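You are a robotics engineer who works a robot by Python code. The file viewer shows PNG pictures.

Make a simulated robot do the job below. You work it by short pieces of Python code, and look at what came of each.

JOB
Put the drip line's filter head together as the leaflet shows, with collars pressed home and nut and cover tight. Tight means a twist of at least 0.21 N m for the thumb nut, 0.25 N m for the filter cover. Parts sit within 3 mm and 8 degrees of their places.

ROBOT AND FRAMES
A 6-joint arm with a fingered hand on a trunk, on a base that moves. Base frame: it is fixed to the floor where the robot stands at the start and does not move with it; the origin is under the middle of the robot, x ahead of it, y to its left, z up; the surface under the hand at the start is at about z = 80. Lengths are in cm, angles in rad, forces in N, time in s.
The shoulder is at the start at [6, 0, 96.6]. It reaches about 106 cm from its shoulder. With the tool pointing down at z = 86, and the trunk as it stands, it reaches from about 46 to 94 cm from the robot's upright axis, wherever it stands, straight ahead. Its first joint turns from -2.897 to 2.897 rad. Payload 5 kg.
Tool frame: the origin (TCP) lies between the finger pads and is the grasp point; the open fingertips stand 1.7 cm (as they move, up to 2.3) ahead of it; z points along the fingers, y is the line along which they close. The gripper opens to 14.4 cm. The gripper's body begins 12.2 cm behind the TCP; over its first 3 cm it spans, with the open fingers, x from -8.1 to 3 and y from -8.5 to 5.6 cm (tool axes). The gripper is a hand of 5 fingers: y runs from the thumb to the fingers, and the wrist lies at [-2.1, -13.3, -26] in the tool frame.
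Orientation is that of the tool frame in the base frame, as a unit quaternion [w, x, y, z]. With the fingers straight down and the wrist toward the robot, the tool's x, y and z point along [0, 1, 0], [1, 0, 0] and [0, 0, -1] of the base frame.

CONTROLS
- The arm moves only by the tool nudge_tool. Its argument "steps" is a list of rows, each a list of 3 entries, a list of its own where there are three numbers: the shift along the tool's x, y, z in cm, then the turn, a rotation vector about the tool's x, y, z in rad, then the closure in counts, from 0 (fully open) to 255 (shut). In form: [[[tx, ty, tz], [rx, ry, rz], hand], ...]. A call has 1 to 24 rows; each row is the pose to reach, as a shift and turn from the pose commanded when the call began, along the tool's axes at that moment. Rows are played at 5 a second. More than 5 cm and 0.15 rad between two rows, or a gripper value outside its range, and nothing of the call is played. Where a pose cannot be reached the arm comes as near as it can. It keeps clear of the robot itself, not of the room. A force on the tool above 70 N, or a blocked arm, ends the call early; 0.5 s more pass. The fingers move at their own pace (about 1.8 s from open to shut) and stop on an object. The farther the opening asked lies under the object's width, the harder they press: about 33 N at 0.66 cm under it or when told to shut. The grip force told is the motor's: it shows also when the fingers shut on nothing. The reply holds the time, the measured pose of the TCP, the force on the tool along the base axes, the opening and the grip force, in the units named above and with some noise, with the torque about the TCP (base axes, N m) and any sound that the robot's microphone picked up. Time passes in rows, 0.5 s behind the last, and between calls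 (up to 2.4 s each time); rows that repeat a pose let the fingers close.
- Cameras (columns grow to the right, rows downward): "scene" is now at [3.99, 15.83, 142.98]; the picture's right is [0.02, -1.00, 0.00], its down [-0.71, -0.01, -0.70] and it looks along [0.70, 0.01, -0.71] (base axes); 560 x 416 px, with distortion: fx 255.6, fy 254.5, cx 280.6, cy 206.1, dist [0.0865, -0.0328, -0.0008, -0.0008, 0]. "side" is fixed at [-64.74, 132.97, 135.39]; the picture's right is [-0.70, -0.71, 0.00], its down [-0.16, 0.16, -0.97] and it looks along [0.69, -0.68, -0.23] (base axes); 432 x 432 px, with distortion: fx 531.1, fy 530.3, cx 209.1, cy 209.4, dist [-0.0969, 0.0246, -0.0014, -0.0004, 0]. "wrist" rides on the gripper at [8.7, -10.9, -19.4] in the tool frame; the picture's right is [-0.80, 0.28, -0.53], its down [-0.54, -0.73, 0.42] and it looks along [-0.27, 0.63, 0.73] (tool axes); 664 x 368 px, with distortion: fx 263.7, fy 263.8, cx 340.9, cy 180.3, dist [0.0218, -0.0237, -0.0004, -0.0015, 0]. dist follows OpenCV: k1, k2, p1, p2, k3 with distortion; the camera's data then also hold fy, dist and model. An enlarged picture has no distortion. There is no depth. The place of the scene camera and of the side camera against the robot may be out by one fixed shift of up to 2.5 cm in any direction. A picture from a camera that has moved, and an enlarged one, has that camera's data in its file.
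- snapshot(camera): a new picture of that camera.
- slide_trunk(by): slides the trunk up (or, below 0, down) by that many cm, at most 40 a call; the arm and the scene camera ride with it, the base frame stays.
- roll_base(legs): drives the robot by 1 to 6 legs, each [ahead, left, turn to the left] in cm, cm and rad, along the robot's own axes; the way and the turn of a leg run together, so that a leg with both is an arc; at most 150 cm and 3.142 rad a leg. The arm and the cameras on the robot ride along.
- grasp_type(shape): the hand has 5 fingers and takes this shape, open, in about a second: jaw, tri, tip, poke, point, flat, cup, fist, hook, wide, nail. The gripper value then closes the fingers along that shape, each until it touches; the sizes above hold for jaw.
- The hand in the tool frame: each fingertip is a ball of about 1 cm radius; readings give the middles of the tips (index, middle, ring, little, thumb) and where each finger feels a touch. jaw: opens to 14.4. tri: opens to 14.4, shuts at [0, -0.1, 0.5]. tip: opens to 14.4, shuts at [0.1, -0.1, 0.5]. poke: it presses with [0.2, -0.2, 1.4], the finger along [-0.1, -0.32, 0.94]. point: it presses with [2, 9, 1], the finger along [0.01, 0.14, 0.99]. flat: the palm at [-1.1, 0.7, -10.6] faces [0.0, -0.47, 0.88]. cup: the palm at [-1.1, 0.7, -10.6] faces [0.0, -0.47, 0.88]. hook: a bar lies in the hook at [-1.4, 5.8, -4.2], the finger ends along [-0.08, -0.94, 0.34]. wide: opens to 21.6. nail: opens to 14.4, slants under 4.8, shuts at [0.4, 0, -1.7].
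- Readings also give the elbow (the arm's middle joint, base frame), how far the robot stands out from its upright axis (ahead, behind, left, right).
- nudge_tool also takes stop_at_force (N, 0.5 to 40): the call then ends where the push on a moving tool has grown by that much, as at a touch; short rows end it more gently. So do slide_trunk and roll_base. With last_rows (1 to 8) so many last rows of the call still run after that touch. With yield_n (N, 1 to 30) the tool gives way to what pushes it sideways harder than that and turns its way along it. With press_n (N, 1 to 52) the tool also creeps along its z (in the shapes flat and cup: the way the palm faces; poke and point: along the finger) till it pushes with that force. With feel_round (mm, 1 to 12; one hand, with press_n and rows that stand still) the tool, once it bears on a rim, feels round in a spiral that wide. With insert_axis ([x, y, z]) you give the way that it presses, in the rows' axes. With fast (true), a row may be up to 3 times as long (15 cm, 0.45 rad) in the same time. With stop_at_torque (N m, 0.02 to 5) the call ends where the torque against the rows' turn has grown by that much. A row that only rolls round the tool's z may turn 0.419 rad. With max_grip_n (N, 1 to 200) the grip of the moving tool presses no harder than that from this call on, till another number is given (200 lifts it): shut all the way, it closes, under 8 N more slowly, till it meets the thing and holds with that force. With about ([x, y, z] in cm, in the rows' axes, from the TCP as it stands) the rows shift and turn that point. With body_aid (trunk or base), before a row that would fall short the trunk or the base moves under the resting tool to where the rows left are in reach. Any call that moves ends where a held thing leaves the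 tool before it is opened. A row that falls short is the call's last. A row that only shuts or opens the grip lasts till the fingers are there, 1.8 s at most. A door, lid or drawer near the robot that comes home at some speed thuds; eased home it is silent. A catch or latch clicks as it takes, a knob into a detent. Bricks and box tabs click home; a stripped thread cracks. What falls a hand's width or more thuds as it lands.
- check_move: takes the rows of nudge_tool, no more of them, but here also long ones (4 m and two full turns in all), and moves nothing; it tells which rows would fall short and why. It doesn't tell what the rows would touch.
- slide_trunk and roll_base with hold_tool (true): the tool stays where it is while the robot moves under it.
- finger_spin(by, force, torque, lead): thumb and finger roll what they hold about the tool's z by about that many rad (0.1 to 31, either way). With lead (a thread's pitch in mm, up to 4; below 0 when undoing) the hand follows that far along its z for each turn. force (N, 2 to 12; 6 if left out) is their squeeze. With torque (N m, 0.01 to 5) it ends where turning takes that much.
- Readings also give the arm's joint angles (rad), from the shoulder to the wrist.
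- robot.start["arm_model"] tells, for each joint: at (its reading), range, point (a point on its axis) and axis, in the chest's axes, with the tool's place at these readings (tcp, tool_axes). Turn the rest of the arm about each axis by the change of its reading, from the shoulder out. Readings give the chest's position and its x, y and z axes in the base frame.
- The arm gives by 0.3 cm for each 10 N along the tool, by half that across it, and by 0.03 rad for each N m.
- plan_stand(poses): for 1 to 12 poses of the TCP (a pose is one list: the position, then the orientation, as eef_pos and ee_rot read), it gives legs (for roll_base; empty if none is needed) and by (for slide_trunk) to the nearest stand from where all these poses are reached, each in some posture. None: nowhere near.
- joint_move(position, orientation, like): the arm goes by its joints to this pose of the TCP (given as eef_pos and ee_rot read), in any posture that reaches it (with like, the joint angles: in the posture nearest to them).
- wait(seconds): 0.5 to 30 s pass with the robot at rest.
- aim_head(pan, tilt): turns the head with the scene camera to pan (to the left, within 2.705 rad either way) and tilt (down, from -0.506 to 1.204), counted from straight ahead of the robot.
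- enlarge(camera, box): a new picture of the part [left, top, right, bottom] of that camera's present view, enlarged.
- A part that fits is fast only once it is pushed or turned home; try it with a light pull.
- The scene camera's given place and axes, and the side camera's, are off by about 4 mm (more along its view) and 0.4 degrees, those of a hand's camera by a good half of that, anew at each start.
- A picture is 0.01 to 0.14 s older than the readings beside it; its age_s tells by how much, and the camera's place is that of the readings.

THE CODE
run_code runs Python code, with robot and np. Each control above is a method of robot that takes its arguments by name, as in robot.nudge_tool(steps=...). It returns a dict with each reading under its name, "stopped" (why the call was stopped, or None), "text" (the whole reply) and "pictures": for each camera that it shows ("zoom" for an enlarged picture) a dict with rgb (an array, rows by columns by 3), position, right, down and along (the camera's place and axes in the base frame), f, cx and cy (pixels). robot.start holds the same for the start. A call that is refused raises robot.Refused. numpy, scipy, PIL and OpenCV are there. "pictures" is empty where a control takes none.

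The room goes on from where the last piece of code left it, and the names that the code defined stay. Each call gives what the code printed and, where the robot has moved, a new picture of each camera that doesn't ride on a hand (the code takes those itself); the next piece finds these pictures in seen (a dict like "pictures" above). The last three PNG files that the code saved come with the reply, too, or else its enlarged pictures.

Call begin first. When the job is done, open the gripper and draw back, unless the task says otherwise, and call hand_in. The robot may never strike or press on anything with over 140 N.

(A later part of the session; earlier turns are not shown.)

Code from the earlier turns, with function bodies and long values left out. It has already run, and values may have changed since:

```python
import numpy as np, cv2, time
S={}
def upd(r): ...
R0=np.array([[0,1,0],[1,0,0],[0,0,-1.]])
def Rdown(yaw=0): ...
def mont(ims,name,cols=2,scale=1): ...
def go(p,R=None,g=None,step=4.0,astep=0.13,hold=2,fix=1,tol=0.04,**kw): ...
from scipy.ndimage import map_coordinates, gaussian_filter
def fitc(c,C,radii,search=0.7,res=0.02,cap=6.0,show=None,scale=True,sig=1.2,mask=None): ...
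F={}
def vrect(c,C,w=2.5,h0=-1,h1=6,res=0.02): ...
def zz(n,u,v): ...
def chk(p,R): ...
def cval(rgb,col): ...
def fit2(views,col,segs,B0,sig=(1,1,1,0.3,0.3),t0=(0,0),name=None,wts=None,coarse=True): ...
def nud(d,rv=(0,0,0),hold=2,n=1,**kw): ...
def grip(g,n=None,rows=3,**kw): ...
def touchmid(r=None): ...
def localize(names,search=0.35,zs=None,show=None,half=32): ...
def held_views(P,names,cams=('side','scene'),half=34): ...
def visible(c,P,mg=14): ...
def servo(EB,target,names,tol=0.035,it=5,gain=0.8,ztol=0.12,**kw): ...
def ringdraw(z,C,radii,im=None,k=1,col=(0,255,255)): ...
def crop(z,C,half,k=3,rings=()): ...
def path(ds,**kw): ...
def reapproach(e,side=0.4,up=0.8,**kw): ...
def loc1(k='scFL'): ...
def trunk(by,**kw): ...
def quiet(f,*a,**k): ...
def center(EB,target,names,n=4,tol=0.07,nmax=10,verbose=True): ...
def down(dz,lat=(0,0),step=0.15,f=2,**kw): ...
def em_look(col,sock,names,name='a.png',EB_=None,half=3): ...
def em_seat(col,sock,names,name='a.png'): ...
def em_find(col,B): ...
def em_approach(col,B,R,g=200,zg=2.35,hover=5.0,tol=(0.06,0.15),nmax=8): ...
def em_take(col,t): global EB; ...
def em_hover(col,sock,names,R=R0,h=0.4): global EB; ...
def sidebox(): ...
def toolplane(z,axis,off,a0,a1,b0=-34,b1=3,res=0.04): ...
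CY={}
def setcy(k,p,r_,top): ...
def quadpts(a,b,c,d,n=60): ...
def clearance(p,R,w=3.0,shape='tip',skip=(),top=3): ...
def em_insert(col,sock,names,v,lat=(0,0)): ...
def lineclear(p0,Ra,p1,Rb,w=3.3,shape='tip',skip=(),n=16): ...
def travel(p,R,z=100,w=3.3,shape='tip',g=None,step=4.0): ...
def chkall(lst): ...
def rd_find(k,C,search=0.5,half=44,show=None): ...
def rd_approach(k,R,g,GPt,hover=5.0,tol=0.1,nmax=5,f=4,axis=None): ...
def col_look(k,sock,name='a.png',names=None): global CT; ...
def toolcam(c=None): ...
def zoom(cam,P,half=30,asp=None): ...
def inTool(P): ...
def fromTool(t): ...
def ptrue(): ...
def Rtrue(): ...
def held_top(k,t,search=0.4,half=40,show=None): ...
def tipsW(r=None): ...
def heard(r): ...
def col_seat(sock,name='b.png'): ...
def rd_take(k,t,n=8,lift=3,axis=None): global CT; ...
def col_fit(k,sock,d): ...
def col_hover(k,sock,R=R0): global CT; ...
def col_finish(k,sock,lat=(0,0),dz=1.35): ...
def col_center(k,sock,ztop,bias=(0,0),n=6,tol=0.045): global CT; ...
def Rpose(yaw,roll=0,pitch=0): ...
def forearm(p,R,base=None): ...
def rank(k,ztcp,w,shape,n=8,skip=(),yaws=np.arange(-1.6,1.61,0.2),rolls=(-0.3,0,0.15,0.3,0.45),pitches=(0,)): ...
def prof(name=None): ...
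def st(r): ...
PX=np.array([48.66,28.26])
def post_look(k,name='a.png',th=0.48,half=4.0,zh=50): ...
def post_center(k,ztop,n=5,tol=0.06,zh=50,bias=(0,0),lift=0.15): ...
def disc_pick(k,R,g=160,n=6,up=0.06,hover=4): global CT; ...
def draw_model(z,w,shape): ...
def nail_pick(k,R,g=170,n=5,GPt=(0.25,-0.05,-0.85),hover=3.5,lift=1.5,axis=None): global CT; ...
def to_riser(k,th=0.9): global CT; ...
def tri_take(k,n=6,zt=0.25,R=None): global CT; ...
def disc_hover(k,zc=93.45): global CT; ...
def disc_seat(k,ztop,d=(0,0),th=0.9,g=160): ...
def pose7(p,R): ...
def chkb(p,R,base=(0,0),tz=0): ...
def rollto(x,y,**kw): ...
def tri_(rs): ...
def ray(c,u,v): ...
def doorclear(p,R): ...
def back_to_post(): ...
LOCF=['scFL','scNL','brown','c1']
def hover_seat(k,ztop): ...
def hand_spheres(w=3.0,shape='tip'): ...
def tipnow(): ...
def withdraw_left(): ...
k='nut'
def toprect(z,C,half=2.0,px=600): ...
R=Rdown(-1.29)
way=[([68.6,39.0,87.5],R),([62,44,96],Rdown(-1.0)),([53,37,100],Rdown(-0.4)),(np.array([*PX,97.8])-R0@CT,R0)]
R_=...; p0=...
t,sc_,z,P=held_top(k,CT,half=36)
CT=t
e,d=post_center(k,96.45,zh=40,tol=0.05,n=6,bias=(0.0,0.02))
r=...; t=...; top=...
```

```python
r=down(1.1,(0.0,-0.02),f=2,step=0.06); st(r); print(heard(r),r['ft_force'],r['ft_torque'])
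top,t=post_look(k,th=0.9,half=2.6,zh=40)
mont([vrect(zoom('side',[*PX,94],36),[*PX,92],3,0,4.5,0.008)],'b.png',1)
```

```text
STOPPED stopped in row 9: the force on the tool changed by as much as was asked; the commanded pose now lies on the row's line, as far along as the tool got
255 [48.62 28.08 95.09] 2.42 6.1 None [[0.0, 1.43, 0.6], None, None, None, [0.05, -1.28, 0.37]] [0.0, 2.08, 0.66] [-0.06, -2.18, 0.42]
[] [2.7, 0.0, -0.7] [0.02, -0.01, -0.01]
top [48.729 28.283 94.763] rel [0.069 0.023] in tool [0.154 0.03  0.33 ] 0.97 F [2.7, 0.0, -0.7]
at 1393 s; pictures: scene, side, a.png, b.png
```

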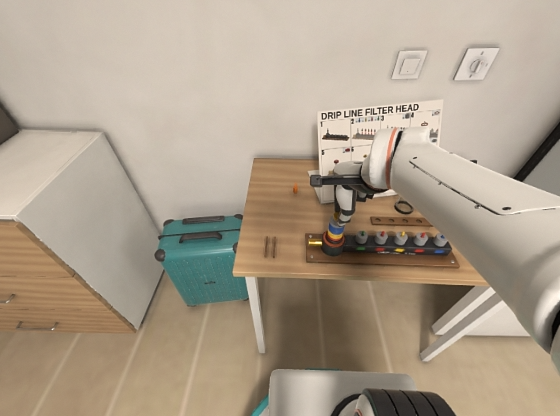

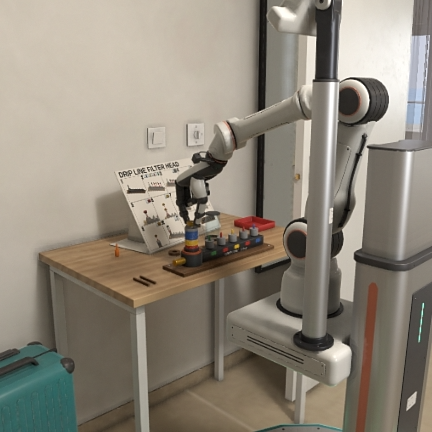

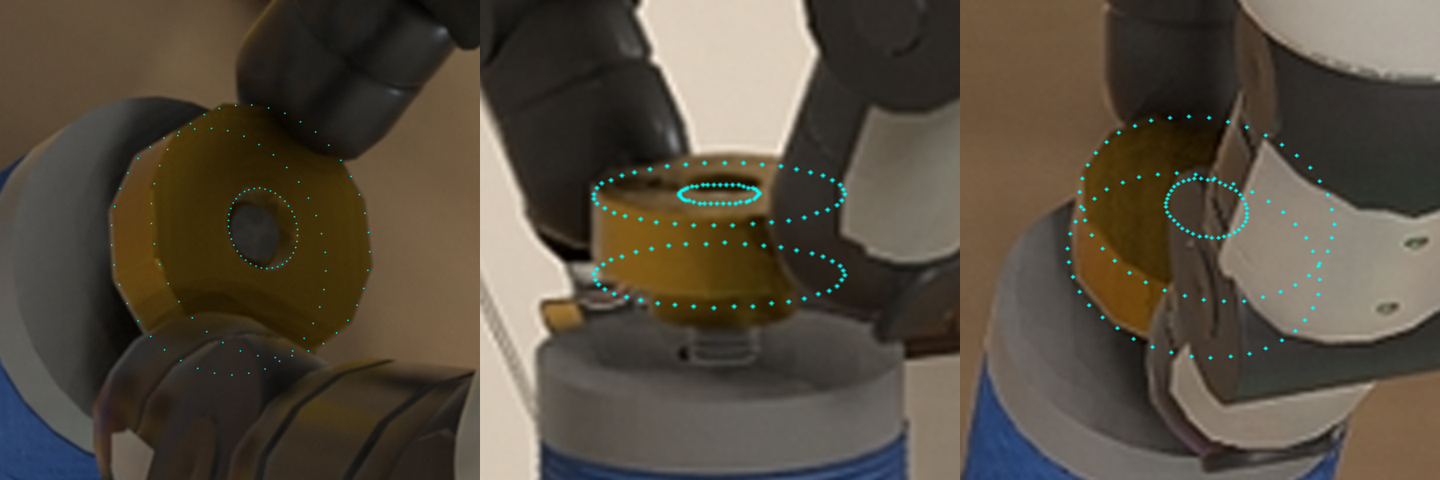

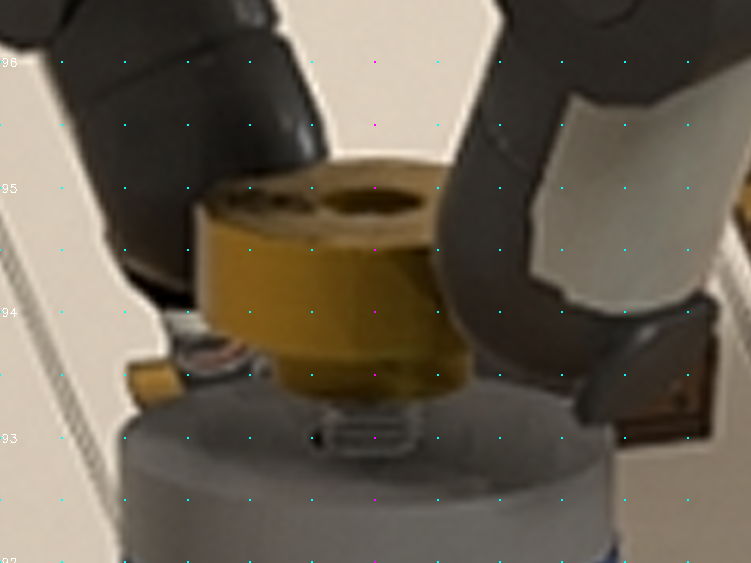

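```python
r=path([[0.1,0,0]]*4); st(r); print(r['ft_force'])
r=down(0.7,(0.0,0.0),f=2.5,step=0.05); st(r); print(heard(r),r['ft_force'],r['ft_torque'])
r=upd(robot.wait(seconds=1)); st(r)
top,t=post_look(k,th=0.9,half=2.6,zh=40)
mont([vrect(zoom('side',[*PX,94],36),[*PX,92],3,0,4.5,0.008)],'b.png',1)
```

```text
255 [48.66 28.09 95.1 ] 2.42 6.3 [0.81, -0.19, -1.27] [[0.01, 1.27, 0.58], None, None, None, [0.09, -1.31, 0.42]] [0.0, 2.08, 0.66] [-0.06, -2.18, 0.42]
[-0.2, -0.1, -2.1]
STOPPED stopped in row 6: the force on the tool changed by as much as was asked; the commanded pose now lies on the row's line, as far along as the tool got
255 [48.83 28.04 95.08] 2.46 6.1 None [[0.04, 1.32, 0.44], None, None, None, [0.1, -1.39, 0.44]] [-0.01, 2.04, 0.52] [-0.06, -2.18, 0.42]
[] [0.3, 0.8, 1.0] [0.0, 0.03, -0.04]
255 [48.83 28.03 95.08] 2.46 5.8 [0.37, 0.8, 1.17] [[0.03, 1.31, 0.47], None, None, None, [0.13, -1.26, 0.39]] [-0.01, 2.04, 0.52] [-0.06, -2.18, 0.42]
top [48.714 28.254 94.768] rel [ 0.054 -0.006] in tool [ 0.149 -0.009  0.33 ] 0.96 F [0.37, 0.8, 1.17]
at 1397 s; pictures: scene, side, a.png, b.png
```

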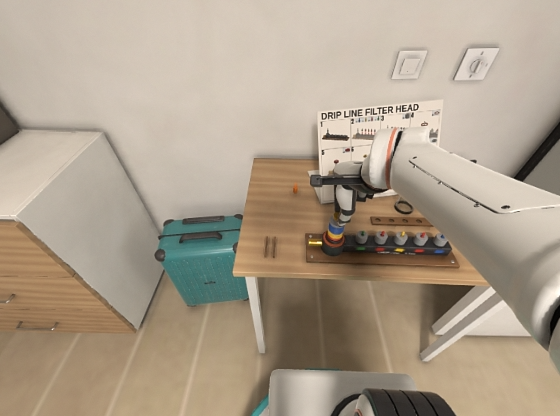

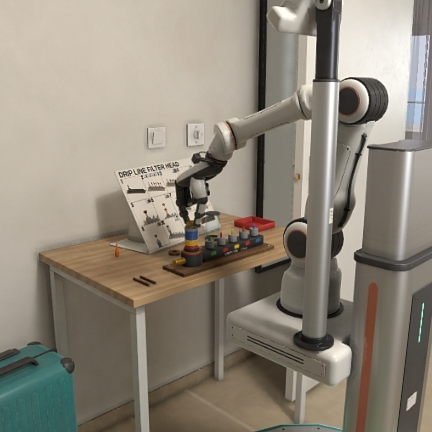

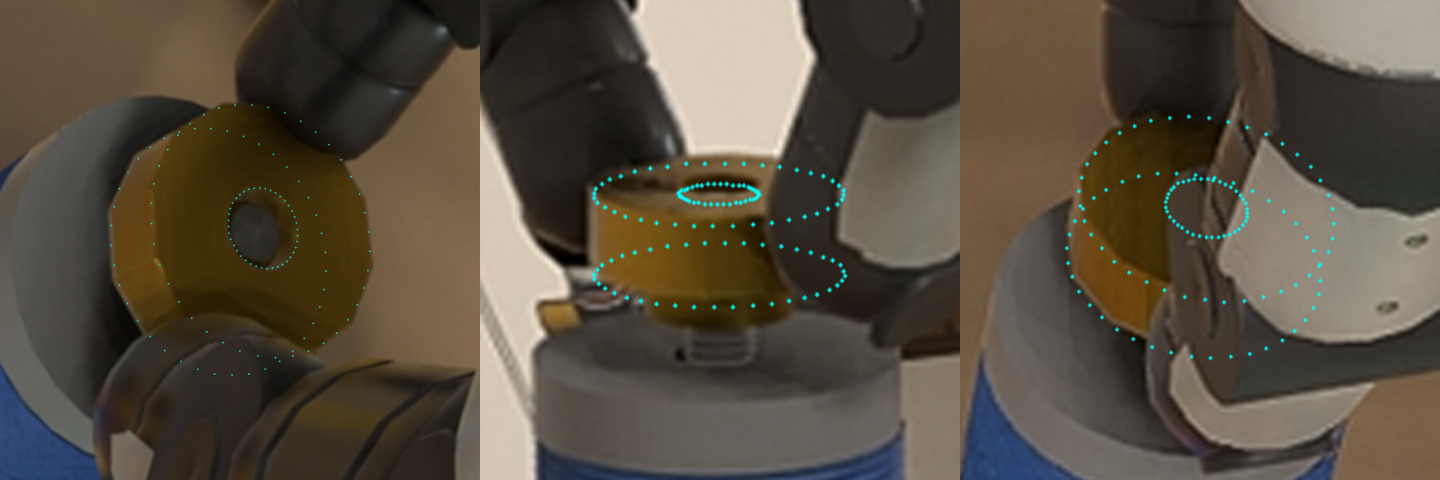

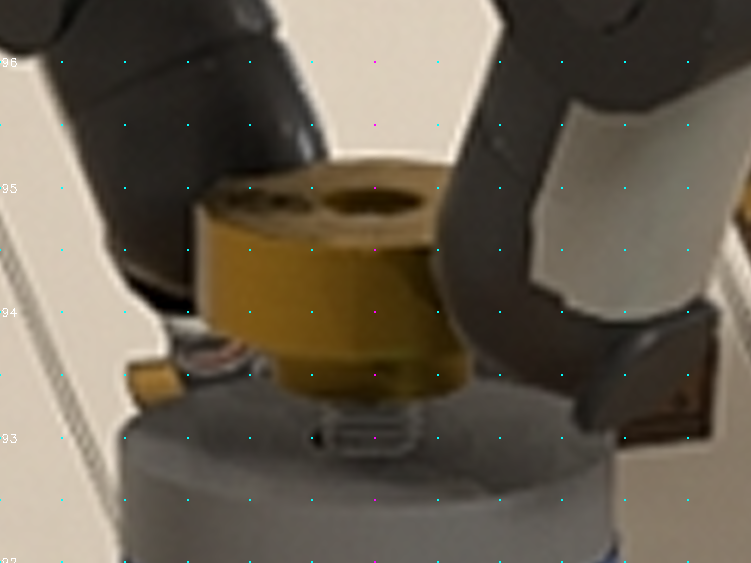

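```python
NUTLOG=[]
def nutlook(name='a.png'):
    zs_=zoom('side',[*PX,94],36); im=vrect(zs_,[*PX,92],2.4,0.3,4.0,0.008)
    z=zoom('wrist',[*PX,94.6],36); z['D']=quiet(localize,LOCF)
    mont([im,toprect(z,[*PX,94.7],2.3,460),crop(z,[*PX,94.3],3.2)],name,3); return zs_,z
z0=nutlook('b.png')
r=upd(robot.finger_spin(by=3.14,force=6,torque=0.1,lead=1.25)); print(r['text'])
z1=nutlook()
```

```text
time: 1407.5
eef_pos: [48.64, 28.1, 95.05]
ee_rot: [-0.002, 0.708, 0.706, 0.001]
ft_force: [-0.1, 0.3, -0.1]
ft_torque: [0.02, 0.01, -0.01]
gripper_width: 2.95
grasp_force: 0.1
shape: tip
fingertips: [[0.83, 2.35, 0.57], [-1.15, -0.33, -7.27], [-3.49, -0.89, -8.33], [-5.17, -1.06, -9.19], [-0.81, -2.54, 0.44]]
joint angles: [0.016, -0.415, 0.0, 2.339, -0.148, 0.667, -0.201]
elbow: [-4.72, 26.51, 131.61]
trunk travel left (down, up): [-38.5, 20.5]
robot x, y, heading: [0.11, 26.32, 0.0]
stands out: [54.6, 31.9, 31.9, 31.9]
chest position: [0.31, 26.41, 97.56]
chest axes: [[1.0, -0.0012, -0.0002], [0.0012, 1.0, -0.0004], [0.0002, 0.0004, 1.0]]
head pan, tilt: [0.017, 0.792]
fingers rolled: 3.142
strokes: 5
at 1408 s; pictures: scene, side, b.png, a.png
```

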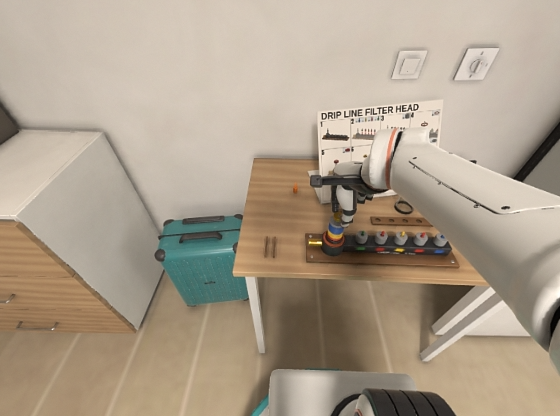

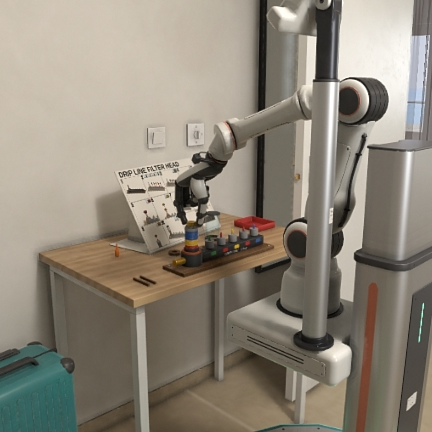

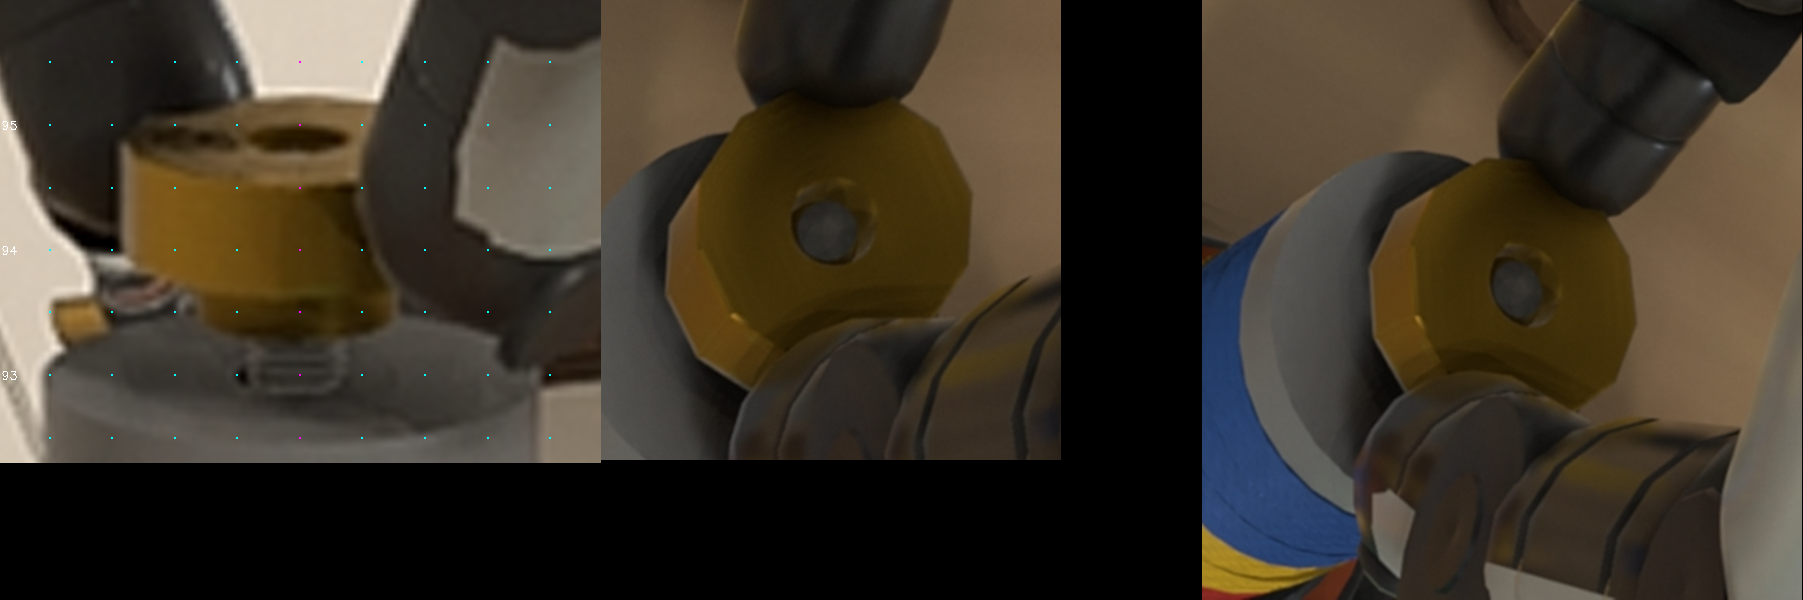

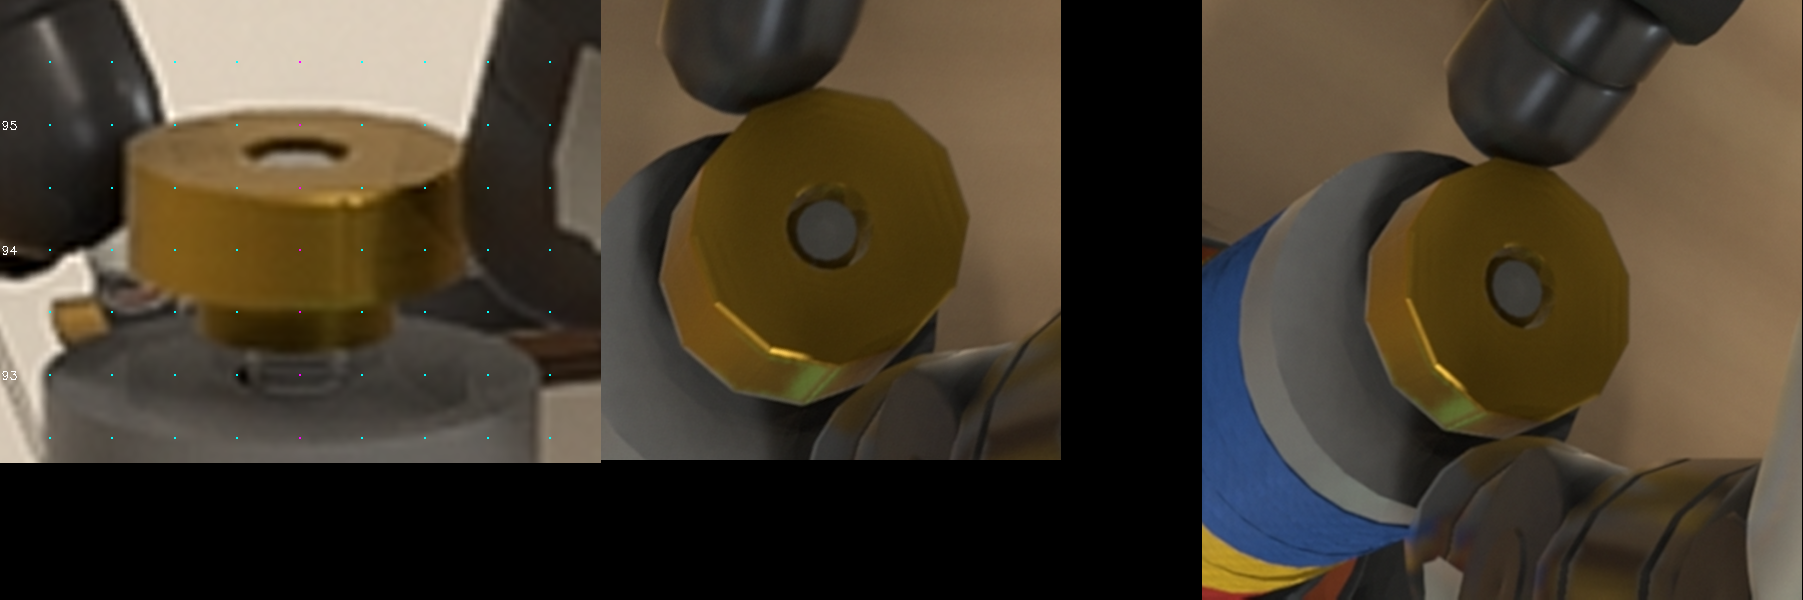

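```python
r=upd(robot.finger_spin(by=6.28,force=6,torque=0.1,lead=2.0)); print({k_:r[k_] for k_ in r if k_ in('stopped','fingers rolled','strokes','eef_pos','ft_force','ft_torque','gripper_width')},heard(r)); print(r['text'][-200:])
z1=nutlook()
```

```text
{'stopped': None, 'eef_pos': [48.7, 28.1, 94.72], 'ft_force': [0.1, 0.8, 0.0], 'ft_torque': [0.01, 0.01, -0.02], 'gripper_width': 1.95, 'fingers rolled': 6.301, 'strokes': 10} []
, 31.9, 31.9]
chest position: [0.31, 26.41, 97.56]
chest axes: [[1.0, -0.0013, -0.0002], [0.0013, 1.0, -0.0004], [0.0002, 0.0004, 1.0]]
head pan, tilt: [0.017, 0.792]
fingers rolled: 6.301
strokes: 10
at 1430 s; pictures: scene, side, a.png
```

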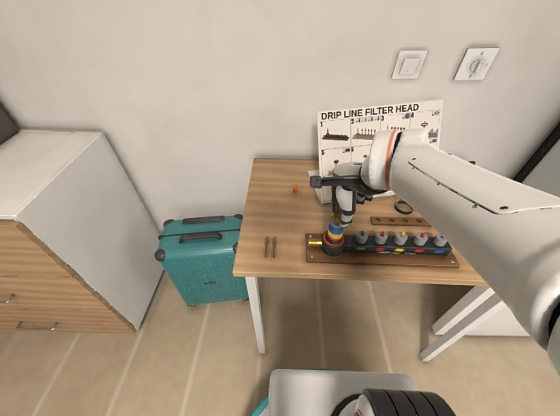

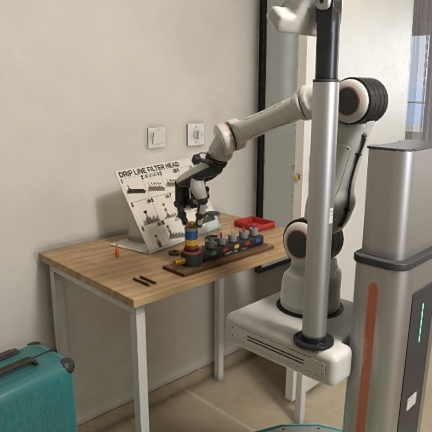

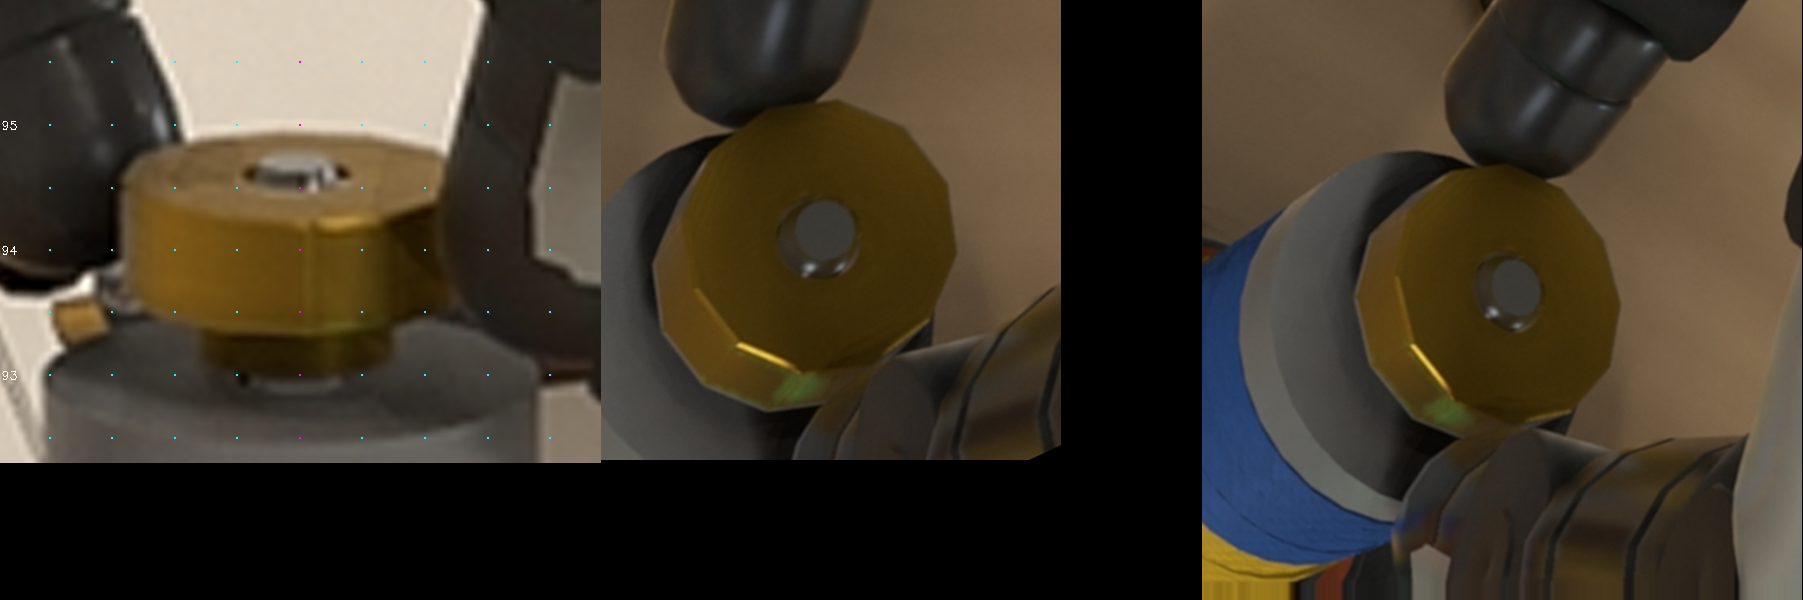

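```python
print(S['g']); S['g']=200
r=path([[0,0,0.1]]*4); st(r)
r=upd(robot.finger_spin(by=8.0,force=6,torque=0.1,lead=1.6)); print({k_:r[k_] for k_ in r if k_ in('stopped','fingers rolled','strokes','eef_pos','ft_force','ft_torque','gripper_width')},heard(r)); print(r['text'][-300:])
z1=nutlook()
```

```text
255
200 [48.71 28.11 94.73] 2.85 0.0 [0.29, -0.03, -0.46] None [0.05, 2.52, 0.65] [-0.01, -2.6, 0.54]
{'stopped': 'the twist at the wrist rose to the torque asked for', 'eef_pos': [48.77, 28.22, 94.82], 'ft_force': [0.2, 0.4, 0.4], 'ft_torque': [0.03, 0.02, -0.02], 'gripper_width': 4.52, 'fingers rolled': 7.679, 'strokes': 11} []
12, 26.32, 0.0]
stands out: [55.3, 31.9, 31.9, 31.9]
chest position: [0.32, 26.41, 97.56]
chest axes: [[1.0, -0.0012, -0.0002], [0.0012, 1.0, -0.0004], [0.0002, 0.0004, 1.0]]
head pan, tilt: [0.017, 0.792]
fingers rolled: 7.679
strokes: 11
stopped: the twist at the wrist rose to the torque asked for
at 1466 s; pictures: scene, side, a.png
```

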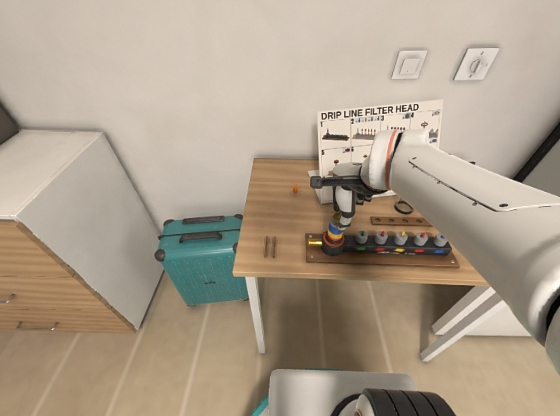

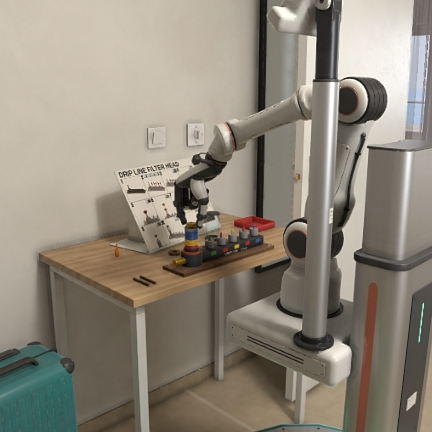

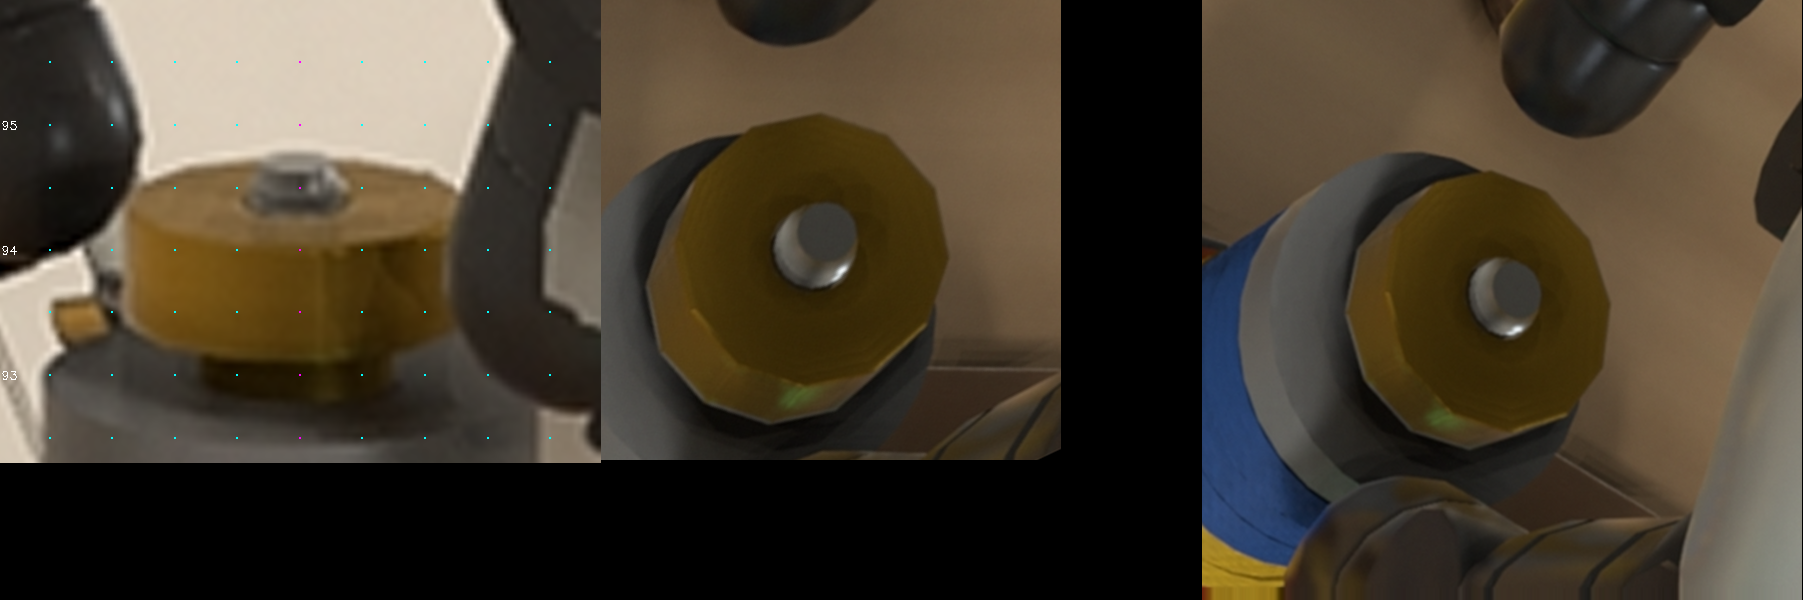

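```python
F['nut']['C']=np.array([*PX,94.42]); C=F['nut']['C']
def nutang(z=None):
    z=zoom('wrist',C,34) if z is None else z
    P,s_,sc_=fitc(z,C,[1.35],search=0.35,scale=False,mask=lambda th:np.sin(th)<0.6)
    px=400; half=2.0; im=toprect(z,P,half,px)['rgb'].astype(np.float32)
    gx=np.stack([gaussian_filter(im[...,c],2.5,order=(0,1)) for c in range(3)],-1); gy=np.stack([gaussian_filter(im[...,c],2.5,order=(1,0)) for c in range(3)],-1)
    Jxx=(gx*gx).sum(-1);Jyy=(gy*gy).sum(-1);Jxy=(gx*gy).sum(-1); th=0.5*np.arctan2(2*Jxy,Jxx-Jyy); mag=np.sqrt(Jxx+Jyy)
    g=np.linspace(half,-half,px); X,Y=np.meshgrid(g,g,indexing='ij'); rr=np.hypot(X,Y)
    wa=np.arctan2(-np.cos(th),-np.sin(th))   # world angle of the gradient
    al=np.abs(np.cos(wa-np.arctan2(Y,X)))>0.93
    m=(rr>1.27)&(rr<1.45)&al
    s=(np.minimum(mag,4)[m]**2*np.exp(12j*wa[m])).sum()/(np.minimum(mag,4)[m]**2).sum()
    return round(float(np.degrees(np.angle(s))/12),1),round(float(abs(s)),2),P,z
def tq(n=6):
    v=[]
    for i in range(n):
        r=upd(robot.wait(seconds=0.5)); v.append([*r['ft_torque'],*(r.get('mean force') or r['ft_force'])])
    return np.mean(v,0).round(3)
S['g']=178; r=grip(178,rows=4); st(r)
a=nutang(); print(a[:3],inTool(a[2])); T0=tq(); print(T0)
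mont([toprect(a[3],a[2],2.0,400)],'a.png',1)
```

```text
178 [48.74 28.27 94.77] 4.52 0.0 [-0.2, -0.17, -0.35] None [0.01, 3.16, 0.64] [0.05, -3.34, 0.43]
(11.6, 0.55, array([48.624, 28.264, 94.42 ])) [ 0.017 -0.1    0.209]
[-0.003  0.002 -0.01  -0.15   0.028  0.14 ]
at 1470 s; pictures: scene, side, a.png
```

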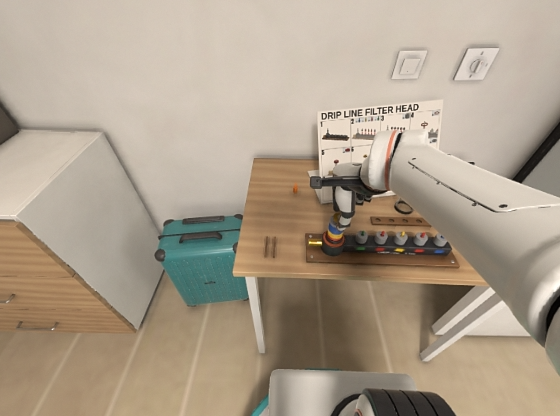

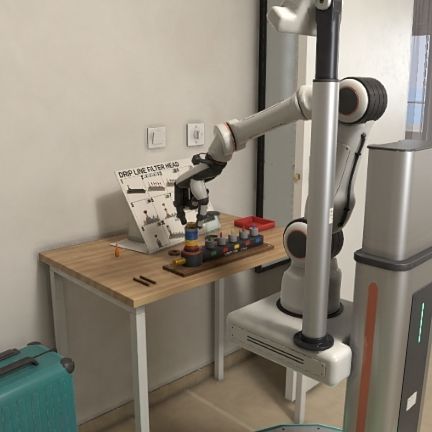

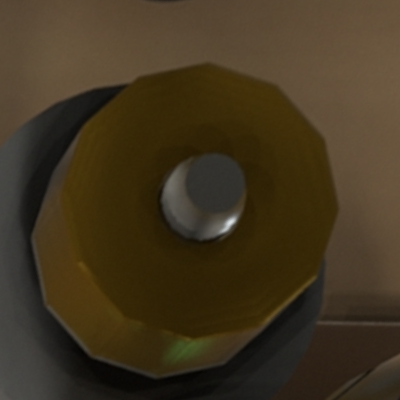

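```python
def twist(ang,step=0.02,about=None,hold=2,lead=0.0,**kw):
    n=max(1,int(round(abs(ang)/step)))
    rows=[[[0,0,float(lead*ang*i/n/(2*np.pi))],[0,0,float(ang*i/n)],int(S['g'])] for i in range(1,n+1)]; rows+=[rows[-1]]*hold
    if about is not None: kw['about']=[float(v) for v in about]
    r=upd(robot.nudge_tool(steps=rows,**kw))
    if r['stopped']: print('STOPPED',r['stopped'][:90])
    return r
def yawnow(): return float(np.degrees(np.arctan2(S['R'][1,1],S['R'][0,1])))
r=twist(-0.24,0.06,about=[0.02,-0.1,0]); print(yawnow())
GPt=np.array([0.06,-0.10,0.22]); cmd=np.zeros(3); bs=[]
for i in range(5):
    a=nutang(); t=inTool(a[2]); e=S['R']@(t-GPt); print(a[:2],' in tool',t,S['p'])
    if np.abs(t-GPt)[:2].max()<0.07 and abs(t[2]-GPt[2])<0.1: break
    bs.append(e+cmd); d=np.mean(bs[-3:],0)-cmd; r=path([d+[0,0,0.2],d,d],stop_at_force=2.5); cmd+=d
r=grip(255,10,rows=4); st(r)
r=grip(255,24,rows=4); st(r); print(tq(4))
a=nutang(); print(a[:2],inTool(a[2]))
nutlook();
```

```text
14.542176870377073
(11.6, 0.59)  in tool [ 0.13  -0.116  0.224] [48.75 28.18 94.81]
(11.0, 0.6)  in tool [ 0.028 -0.085  0.244] [48.73 28.25 94.72]
255 [48.89 28.32 94.77] 2.17 9.6 [2.09, 0.98, 0.19] [[-0.08, 1.32, 0.65], None, None, None, [-0.08, -1.48, 0.53]] [0.12, 2.03, 0.61] [-0.04, -2.37, 0.42]
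255 [48.68 28.37 94.8 ] 2.0 23.7 [2.72, 1.37, 0.32] [[0.16, 1.33, 0.52], None, None, None, [0.0, -1.39, 0.54]] [0.42, 1.92, 0.6] [-0.06, -2.28, 0.29]
[-0.01  -0.008  0.012  1.925  0.573  1.31 ]
(10.7, 0.55) [ 0.061 -0.12   0.292]
at 1478 s; pictures: scene, side, a.png
```

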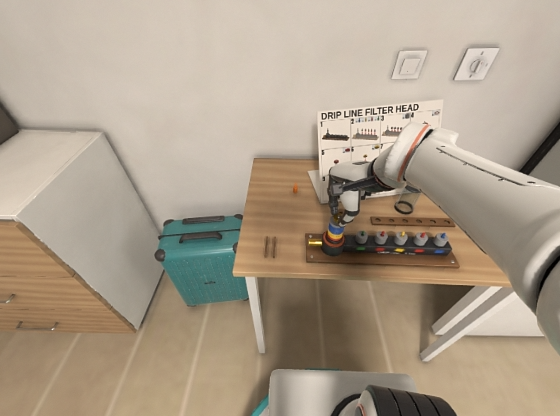

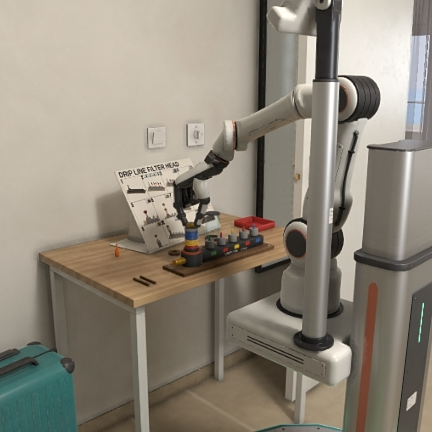

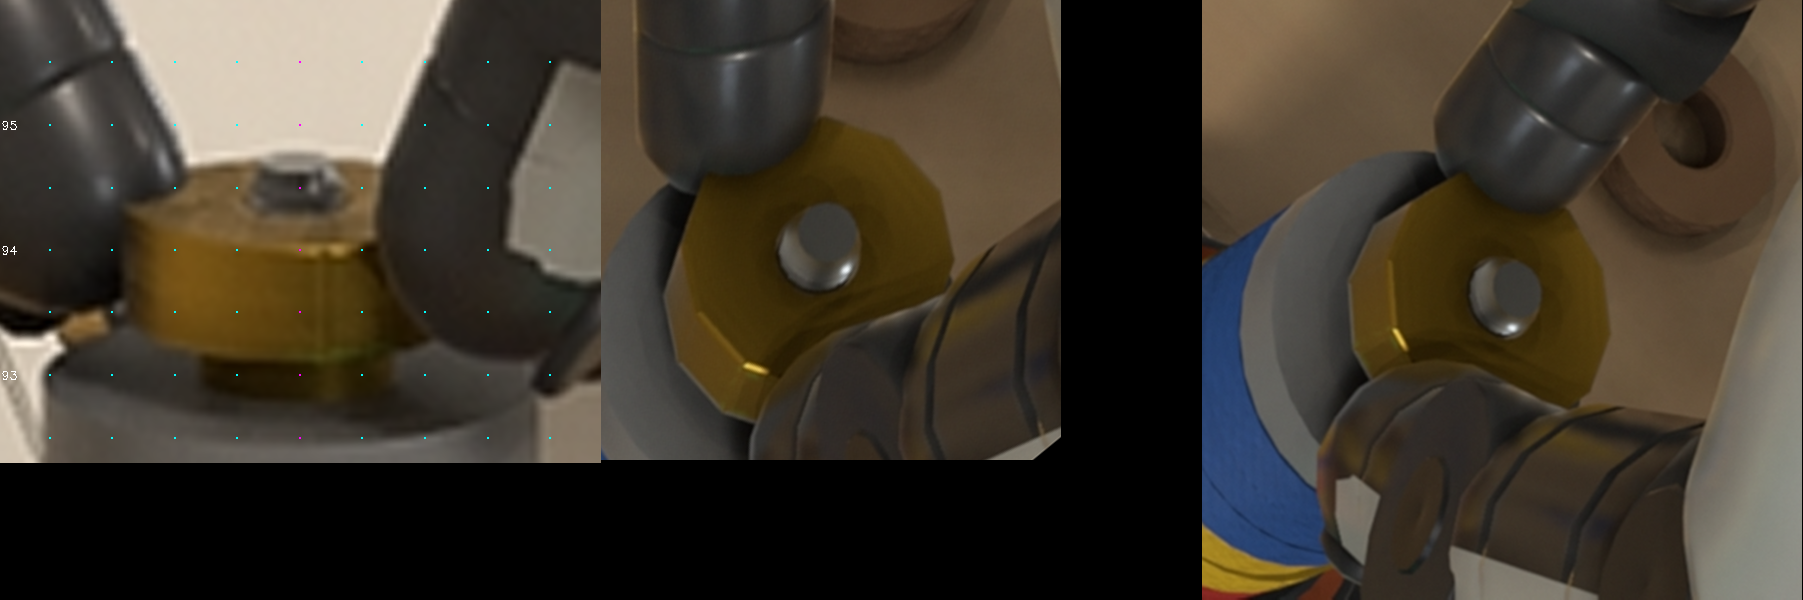

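```python
log=[]
for i in range(8):
    r=twist(0.08,0.02,about=[0.06,-0.12,0],stop_at_torque=0.2); T=tq(3); a=nutang()
    print(round(yawnow(),1),'nut',a[:2],'T',T,r['gripper_width'],r['grasp_force'],r['fingertips'][0],r['fingertips'][4],heard(r))
    if T[2]>0.25 or r['stopped']: break
nutlook();
```

```text
9.8 nut (12.3, 0.37) T [0.167 0.047 0.063 1.257 7.297 6.473] 1.9 23.8 [0.47, 1.79, 0.6] [0.61, -1.81, 0.25] []
5.6 nut (9.2, 0.34) T [ 0.407  0.01   0.263  3.82  22.217 11.943] 1.36 23.7 [0.13, 1.01, 0.38] [0.18, -1.26, 0.17] []
at 1484 s; pictures: scene, side, a.png
```

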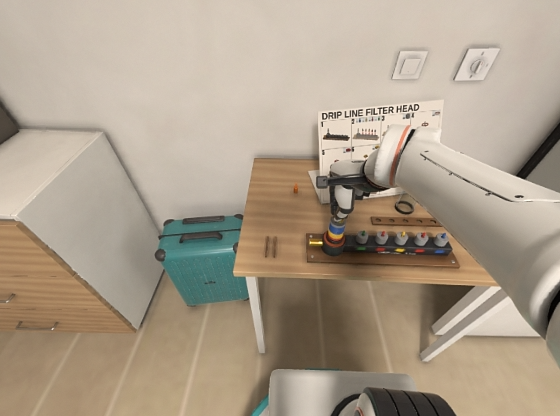

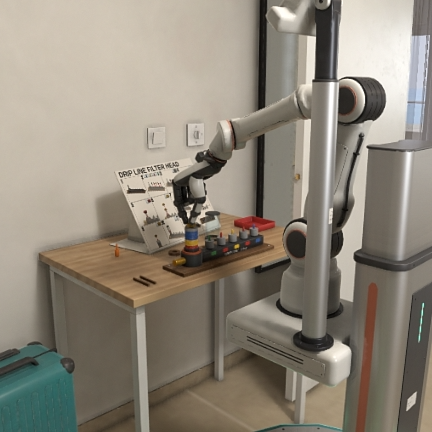

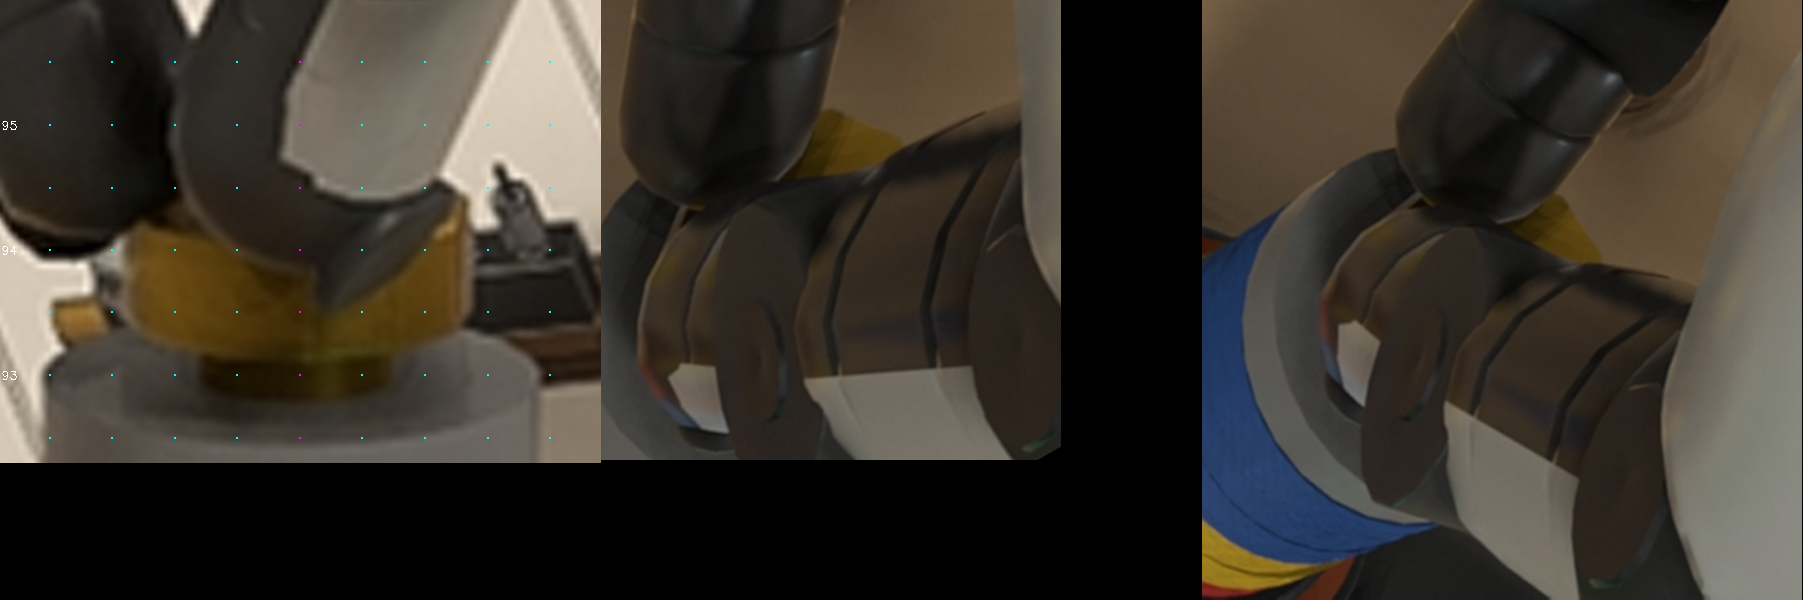

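```python
print(S['p'])
r=grip(170,6,rows=5); st(r); print(heard(r),tq(2))
r=nud([0,0,1.5],n=3); st(r)
a=nutang(); print(a[:3],inTool(a[2]))
nutlook();
```

```text
[48.75 29.25 95.39]
170 [48.98 29.22 95.39] 4.91 0.1 [0.22, 0.06, 0.18] None [0.03, 3.37, 0.52] [0.03, -3.61, 0.4]
[] [0.    0.    0.    0.185 0.1   0.03 ]
170 [48.77 28.39 96.3 ] 4.91 0.0 [-0.32, -0.05, 0.28] None [0.03, 3.37, 0.52] [0.03, -3.61, 0.4]
(8.7, 0.61, array([48.57 , 28.274, 94.42 ])) [-0.041 -0.12   1.848]
at 1490 s; pictures: scene, side, a.png
```

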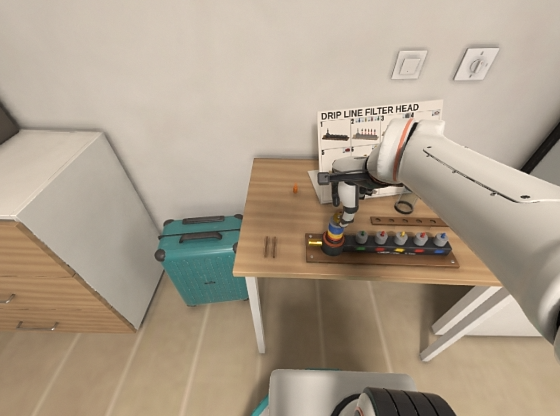

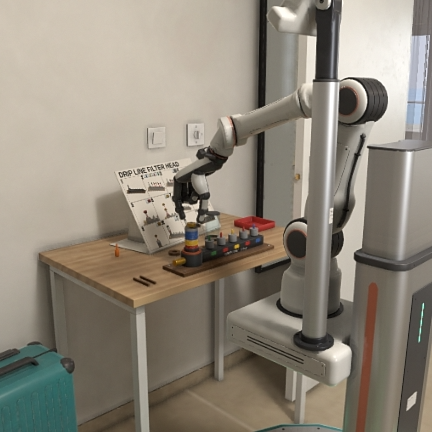

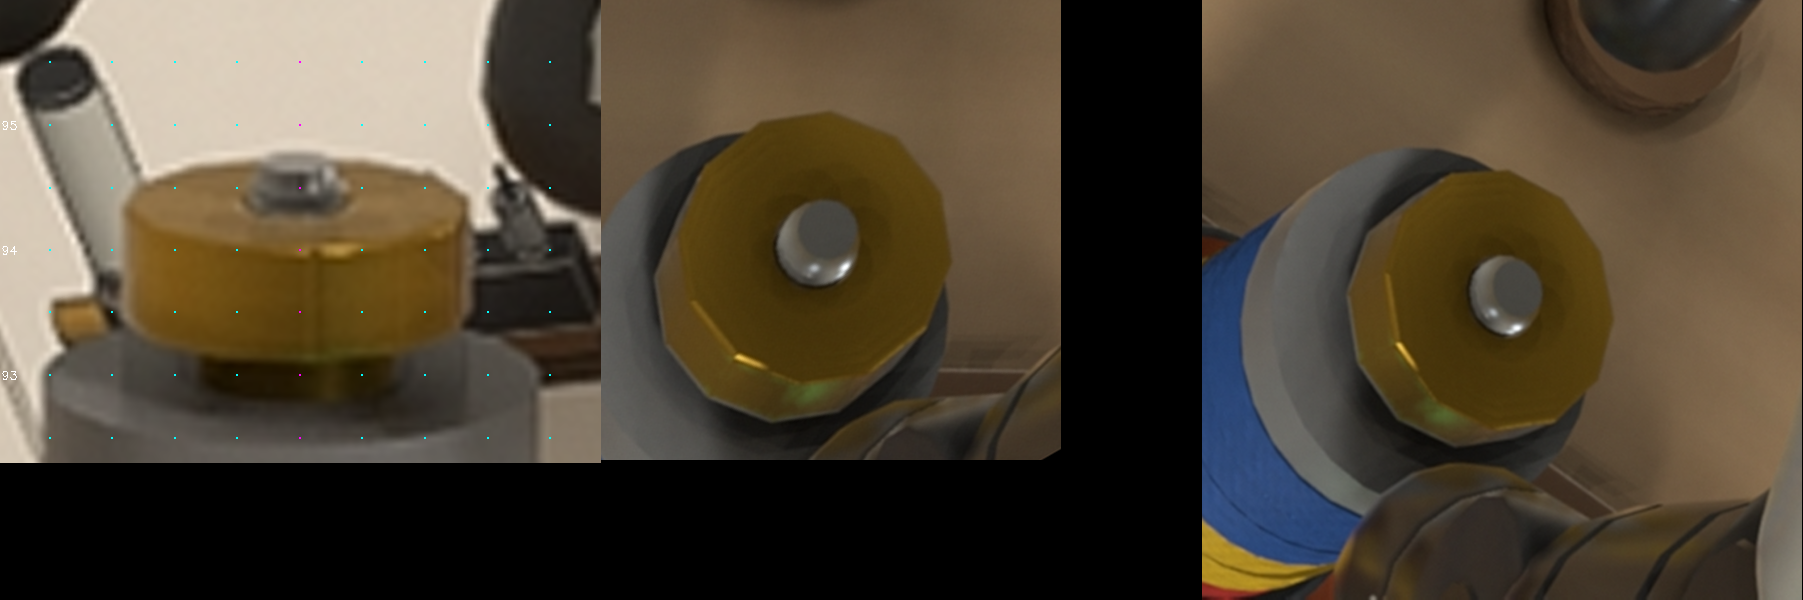

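```python
r=go([*PX,98.5],Rdown(0.6),fix=0,step=2)
r=upd(robot.grasp_type(shape='tri')); r=grip(178,rows=9); st(r); print(r['fingertips'])
def nut_center(GPt,n=6,tol=0.07):
    cmd=np.zeros(3); bs=[]
    for i in range(n):
        a=nutang(); z=a[3]; D=quiet(localize,LOCF); t=Rtrue().T@(np.array([*PX,94.42])-ptrue()); t2=inTool(a[2]); e=S['R']@(t-GPt); print(a[:2],' in tool',t,t2,S['p'])
        if np.abs(t-GPt)[:2].max()<tol and abs(t[2]-GPt[2])<0.08: break
        bs.append(e+cmd); d=np.mean(bs[-3:],0)-cmd; r=path([d+[0,0,0.2],d,d],stop_at_force=2.5); cmd+=d
    return t
r=go([*PX,94.9],Rdown(0.6),fix=0,step=1.2,stop_at_force=2.5); st(r)
t=nut_center(np.array([0.0,-0.05,0.15]))
nutlook();
```

```text
178 [48.66 28.24 98.37] 4.33 0.0 [-0.21, -0.12, 0.01] None [1.15, 3.19, 0.54] [-0.02, -3.27, 0.39]
[[1.15, 3.19, 0.54], [-1.2, 3.07, 0.51], [-3.52, -1.03, -7.77], [-5.1, -1.13, -8.66], [-0.02, -3.27, 0.39]]
178 [48.75 28.31 94.89] 4.33 0.1 [-0.06, 0.11, -0.43] None [1.15, 3.19, 0.54] [-0.02, -3.27, 0.39]
(8.7, 0.65)  in tool [-0.09  -0.035  0.468] [-0.063 -0.021  0.514] [48.75 28.31 94.89]
(8.9, 0.66)  in tool [ 0.063 -0.036  0.241] [ 0.153 -0.084  0.18 ] [48.76 28.18 94.67]
(8.8, 0.69)  in tool [0.005 0.06  0.218] [0.02  0.133 0.343] [48.69 28.15 94.5 ]
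(8.8, 0.66)  in tool [ 0.087 -0.04   0.205] [ 0.127 -0.035  0.227] [48.85 28.19 94.63]
(8.7, 0.68)  in tool [ 0.008 -0.037  0.096] [ 0.058 -0.046  0.122] [48.69 28.2  94.54]
at 1502 s; pictures: scene, side, a.png
```

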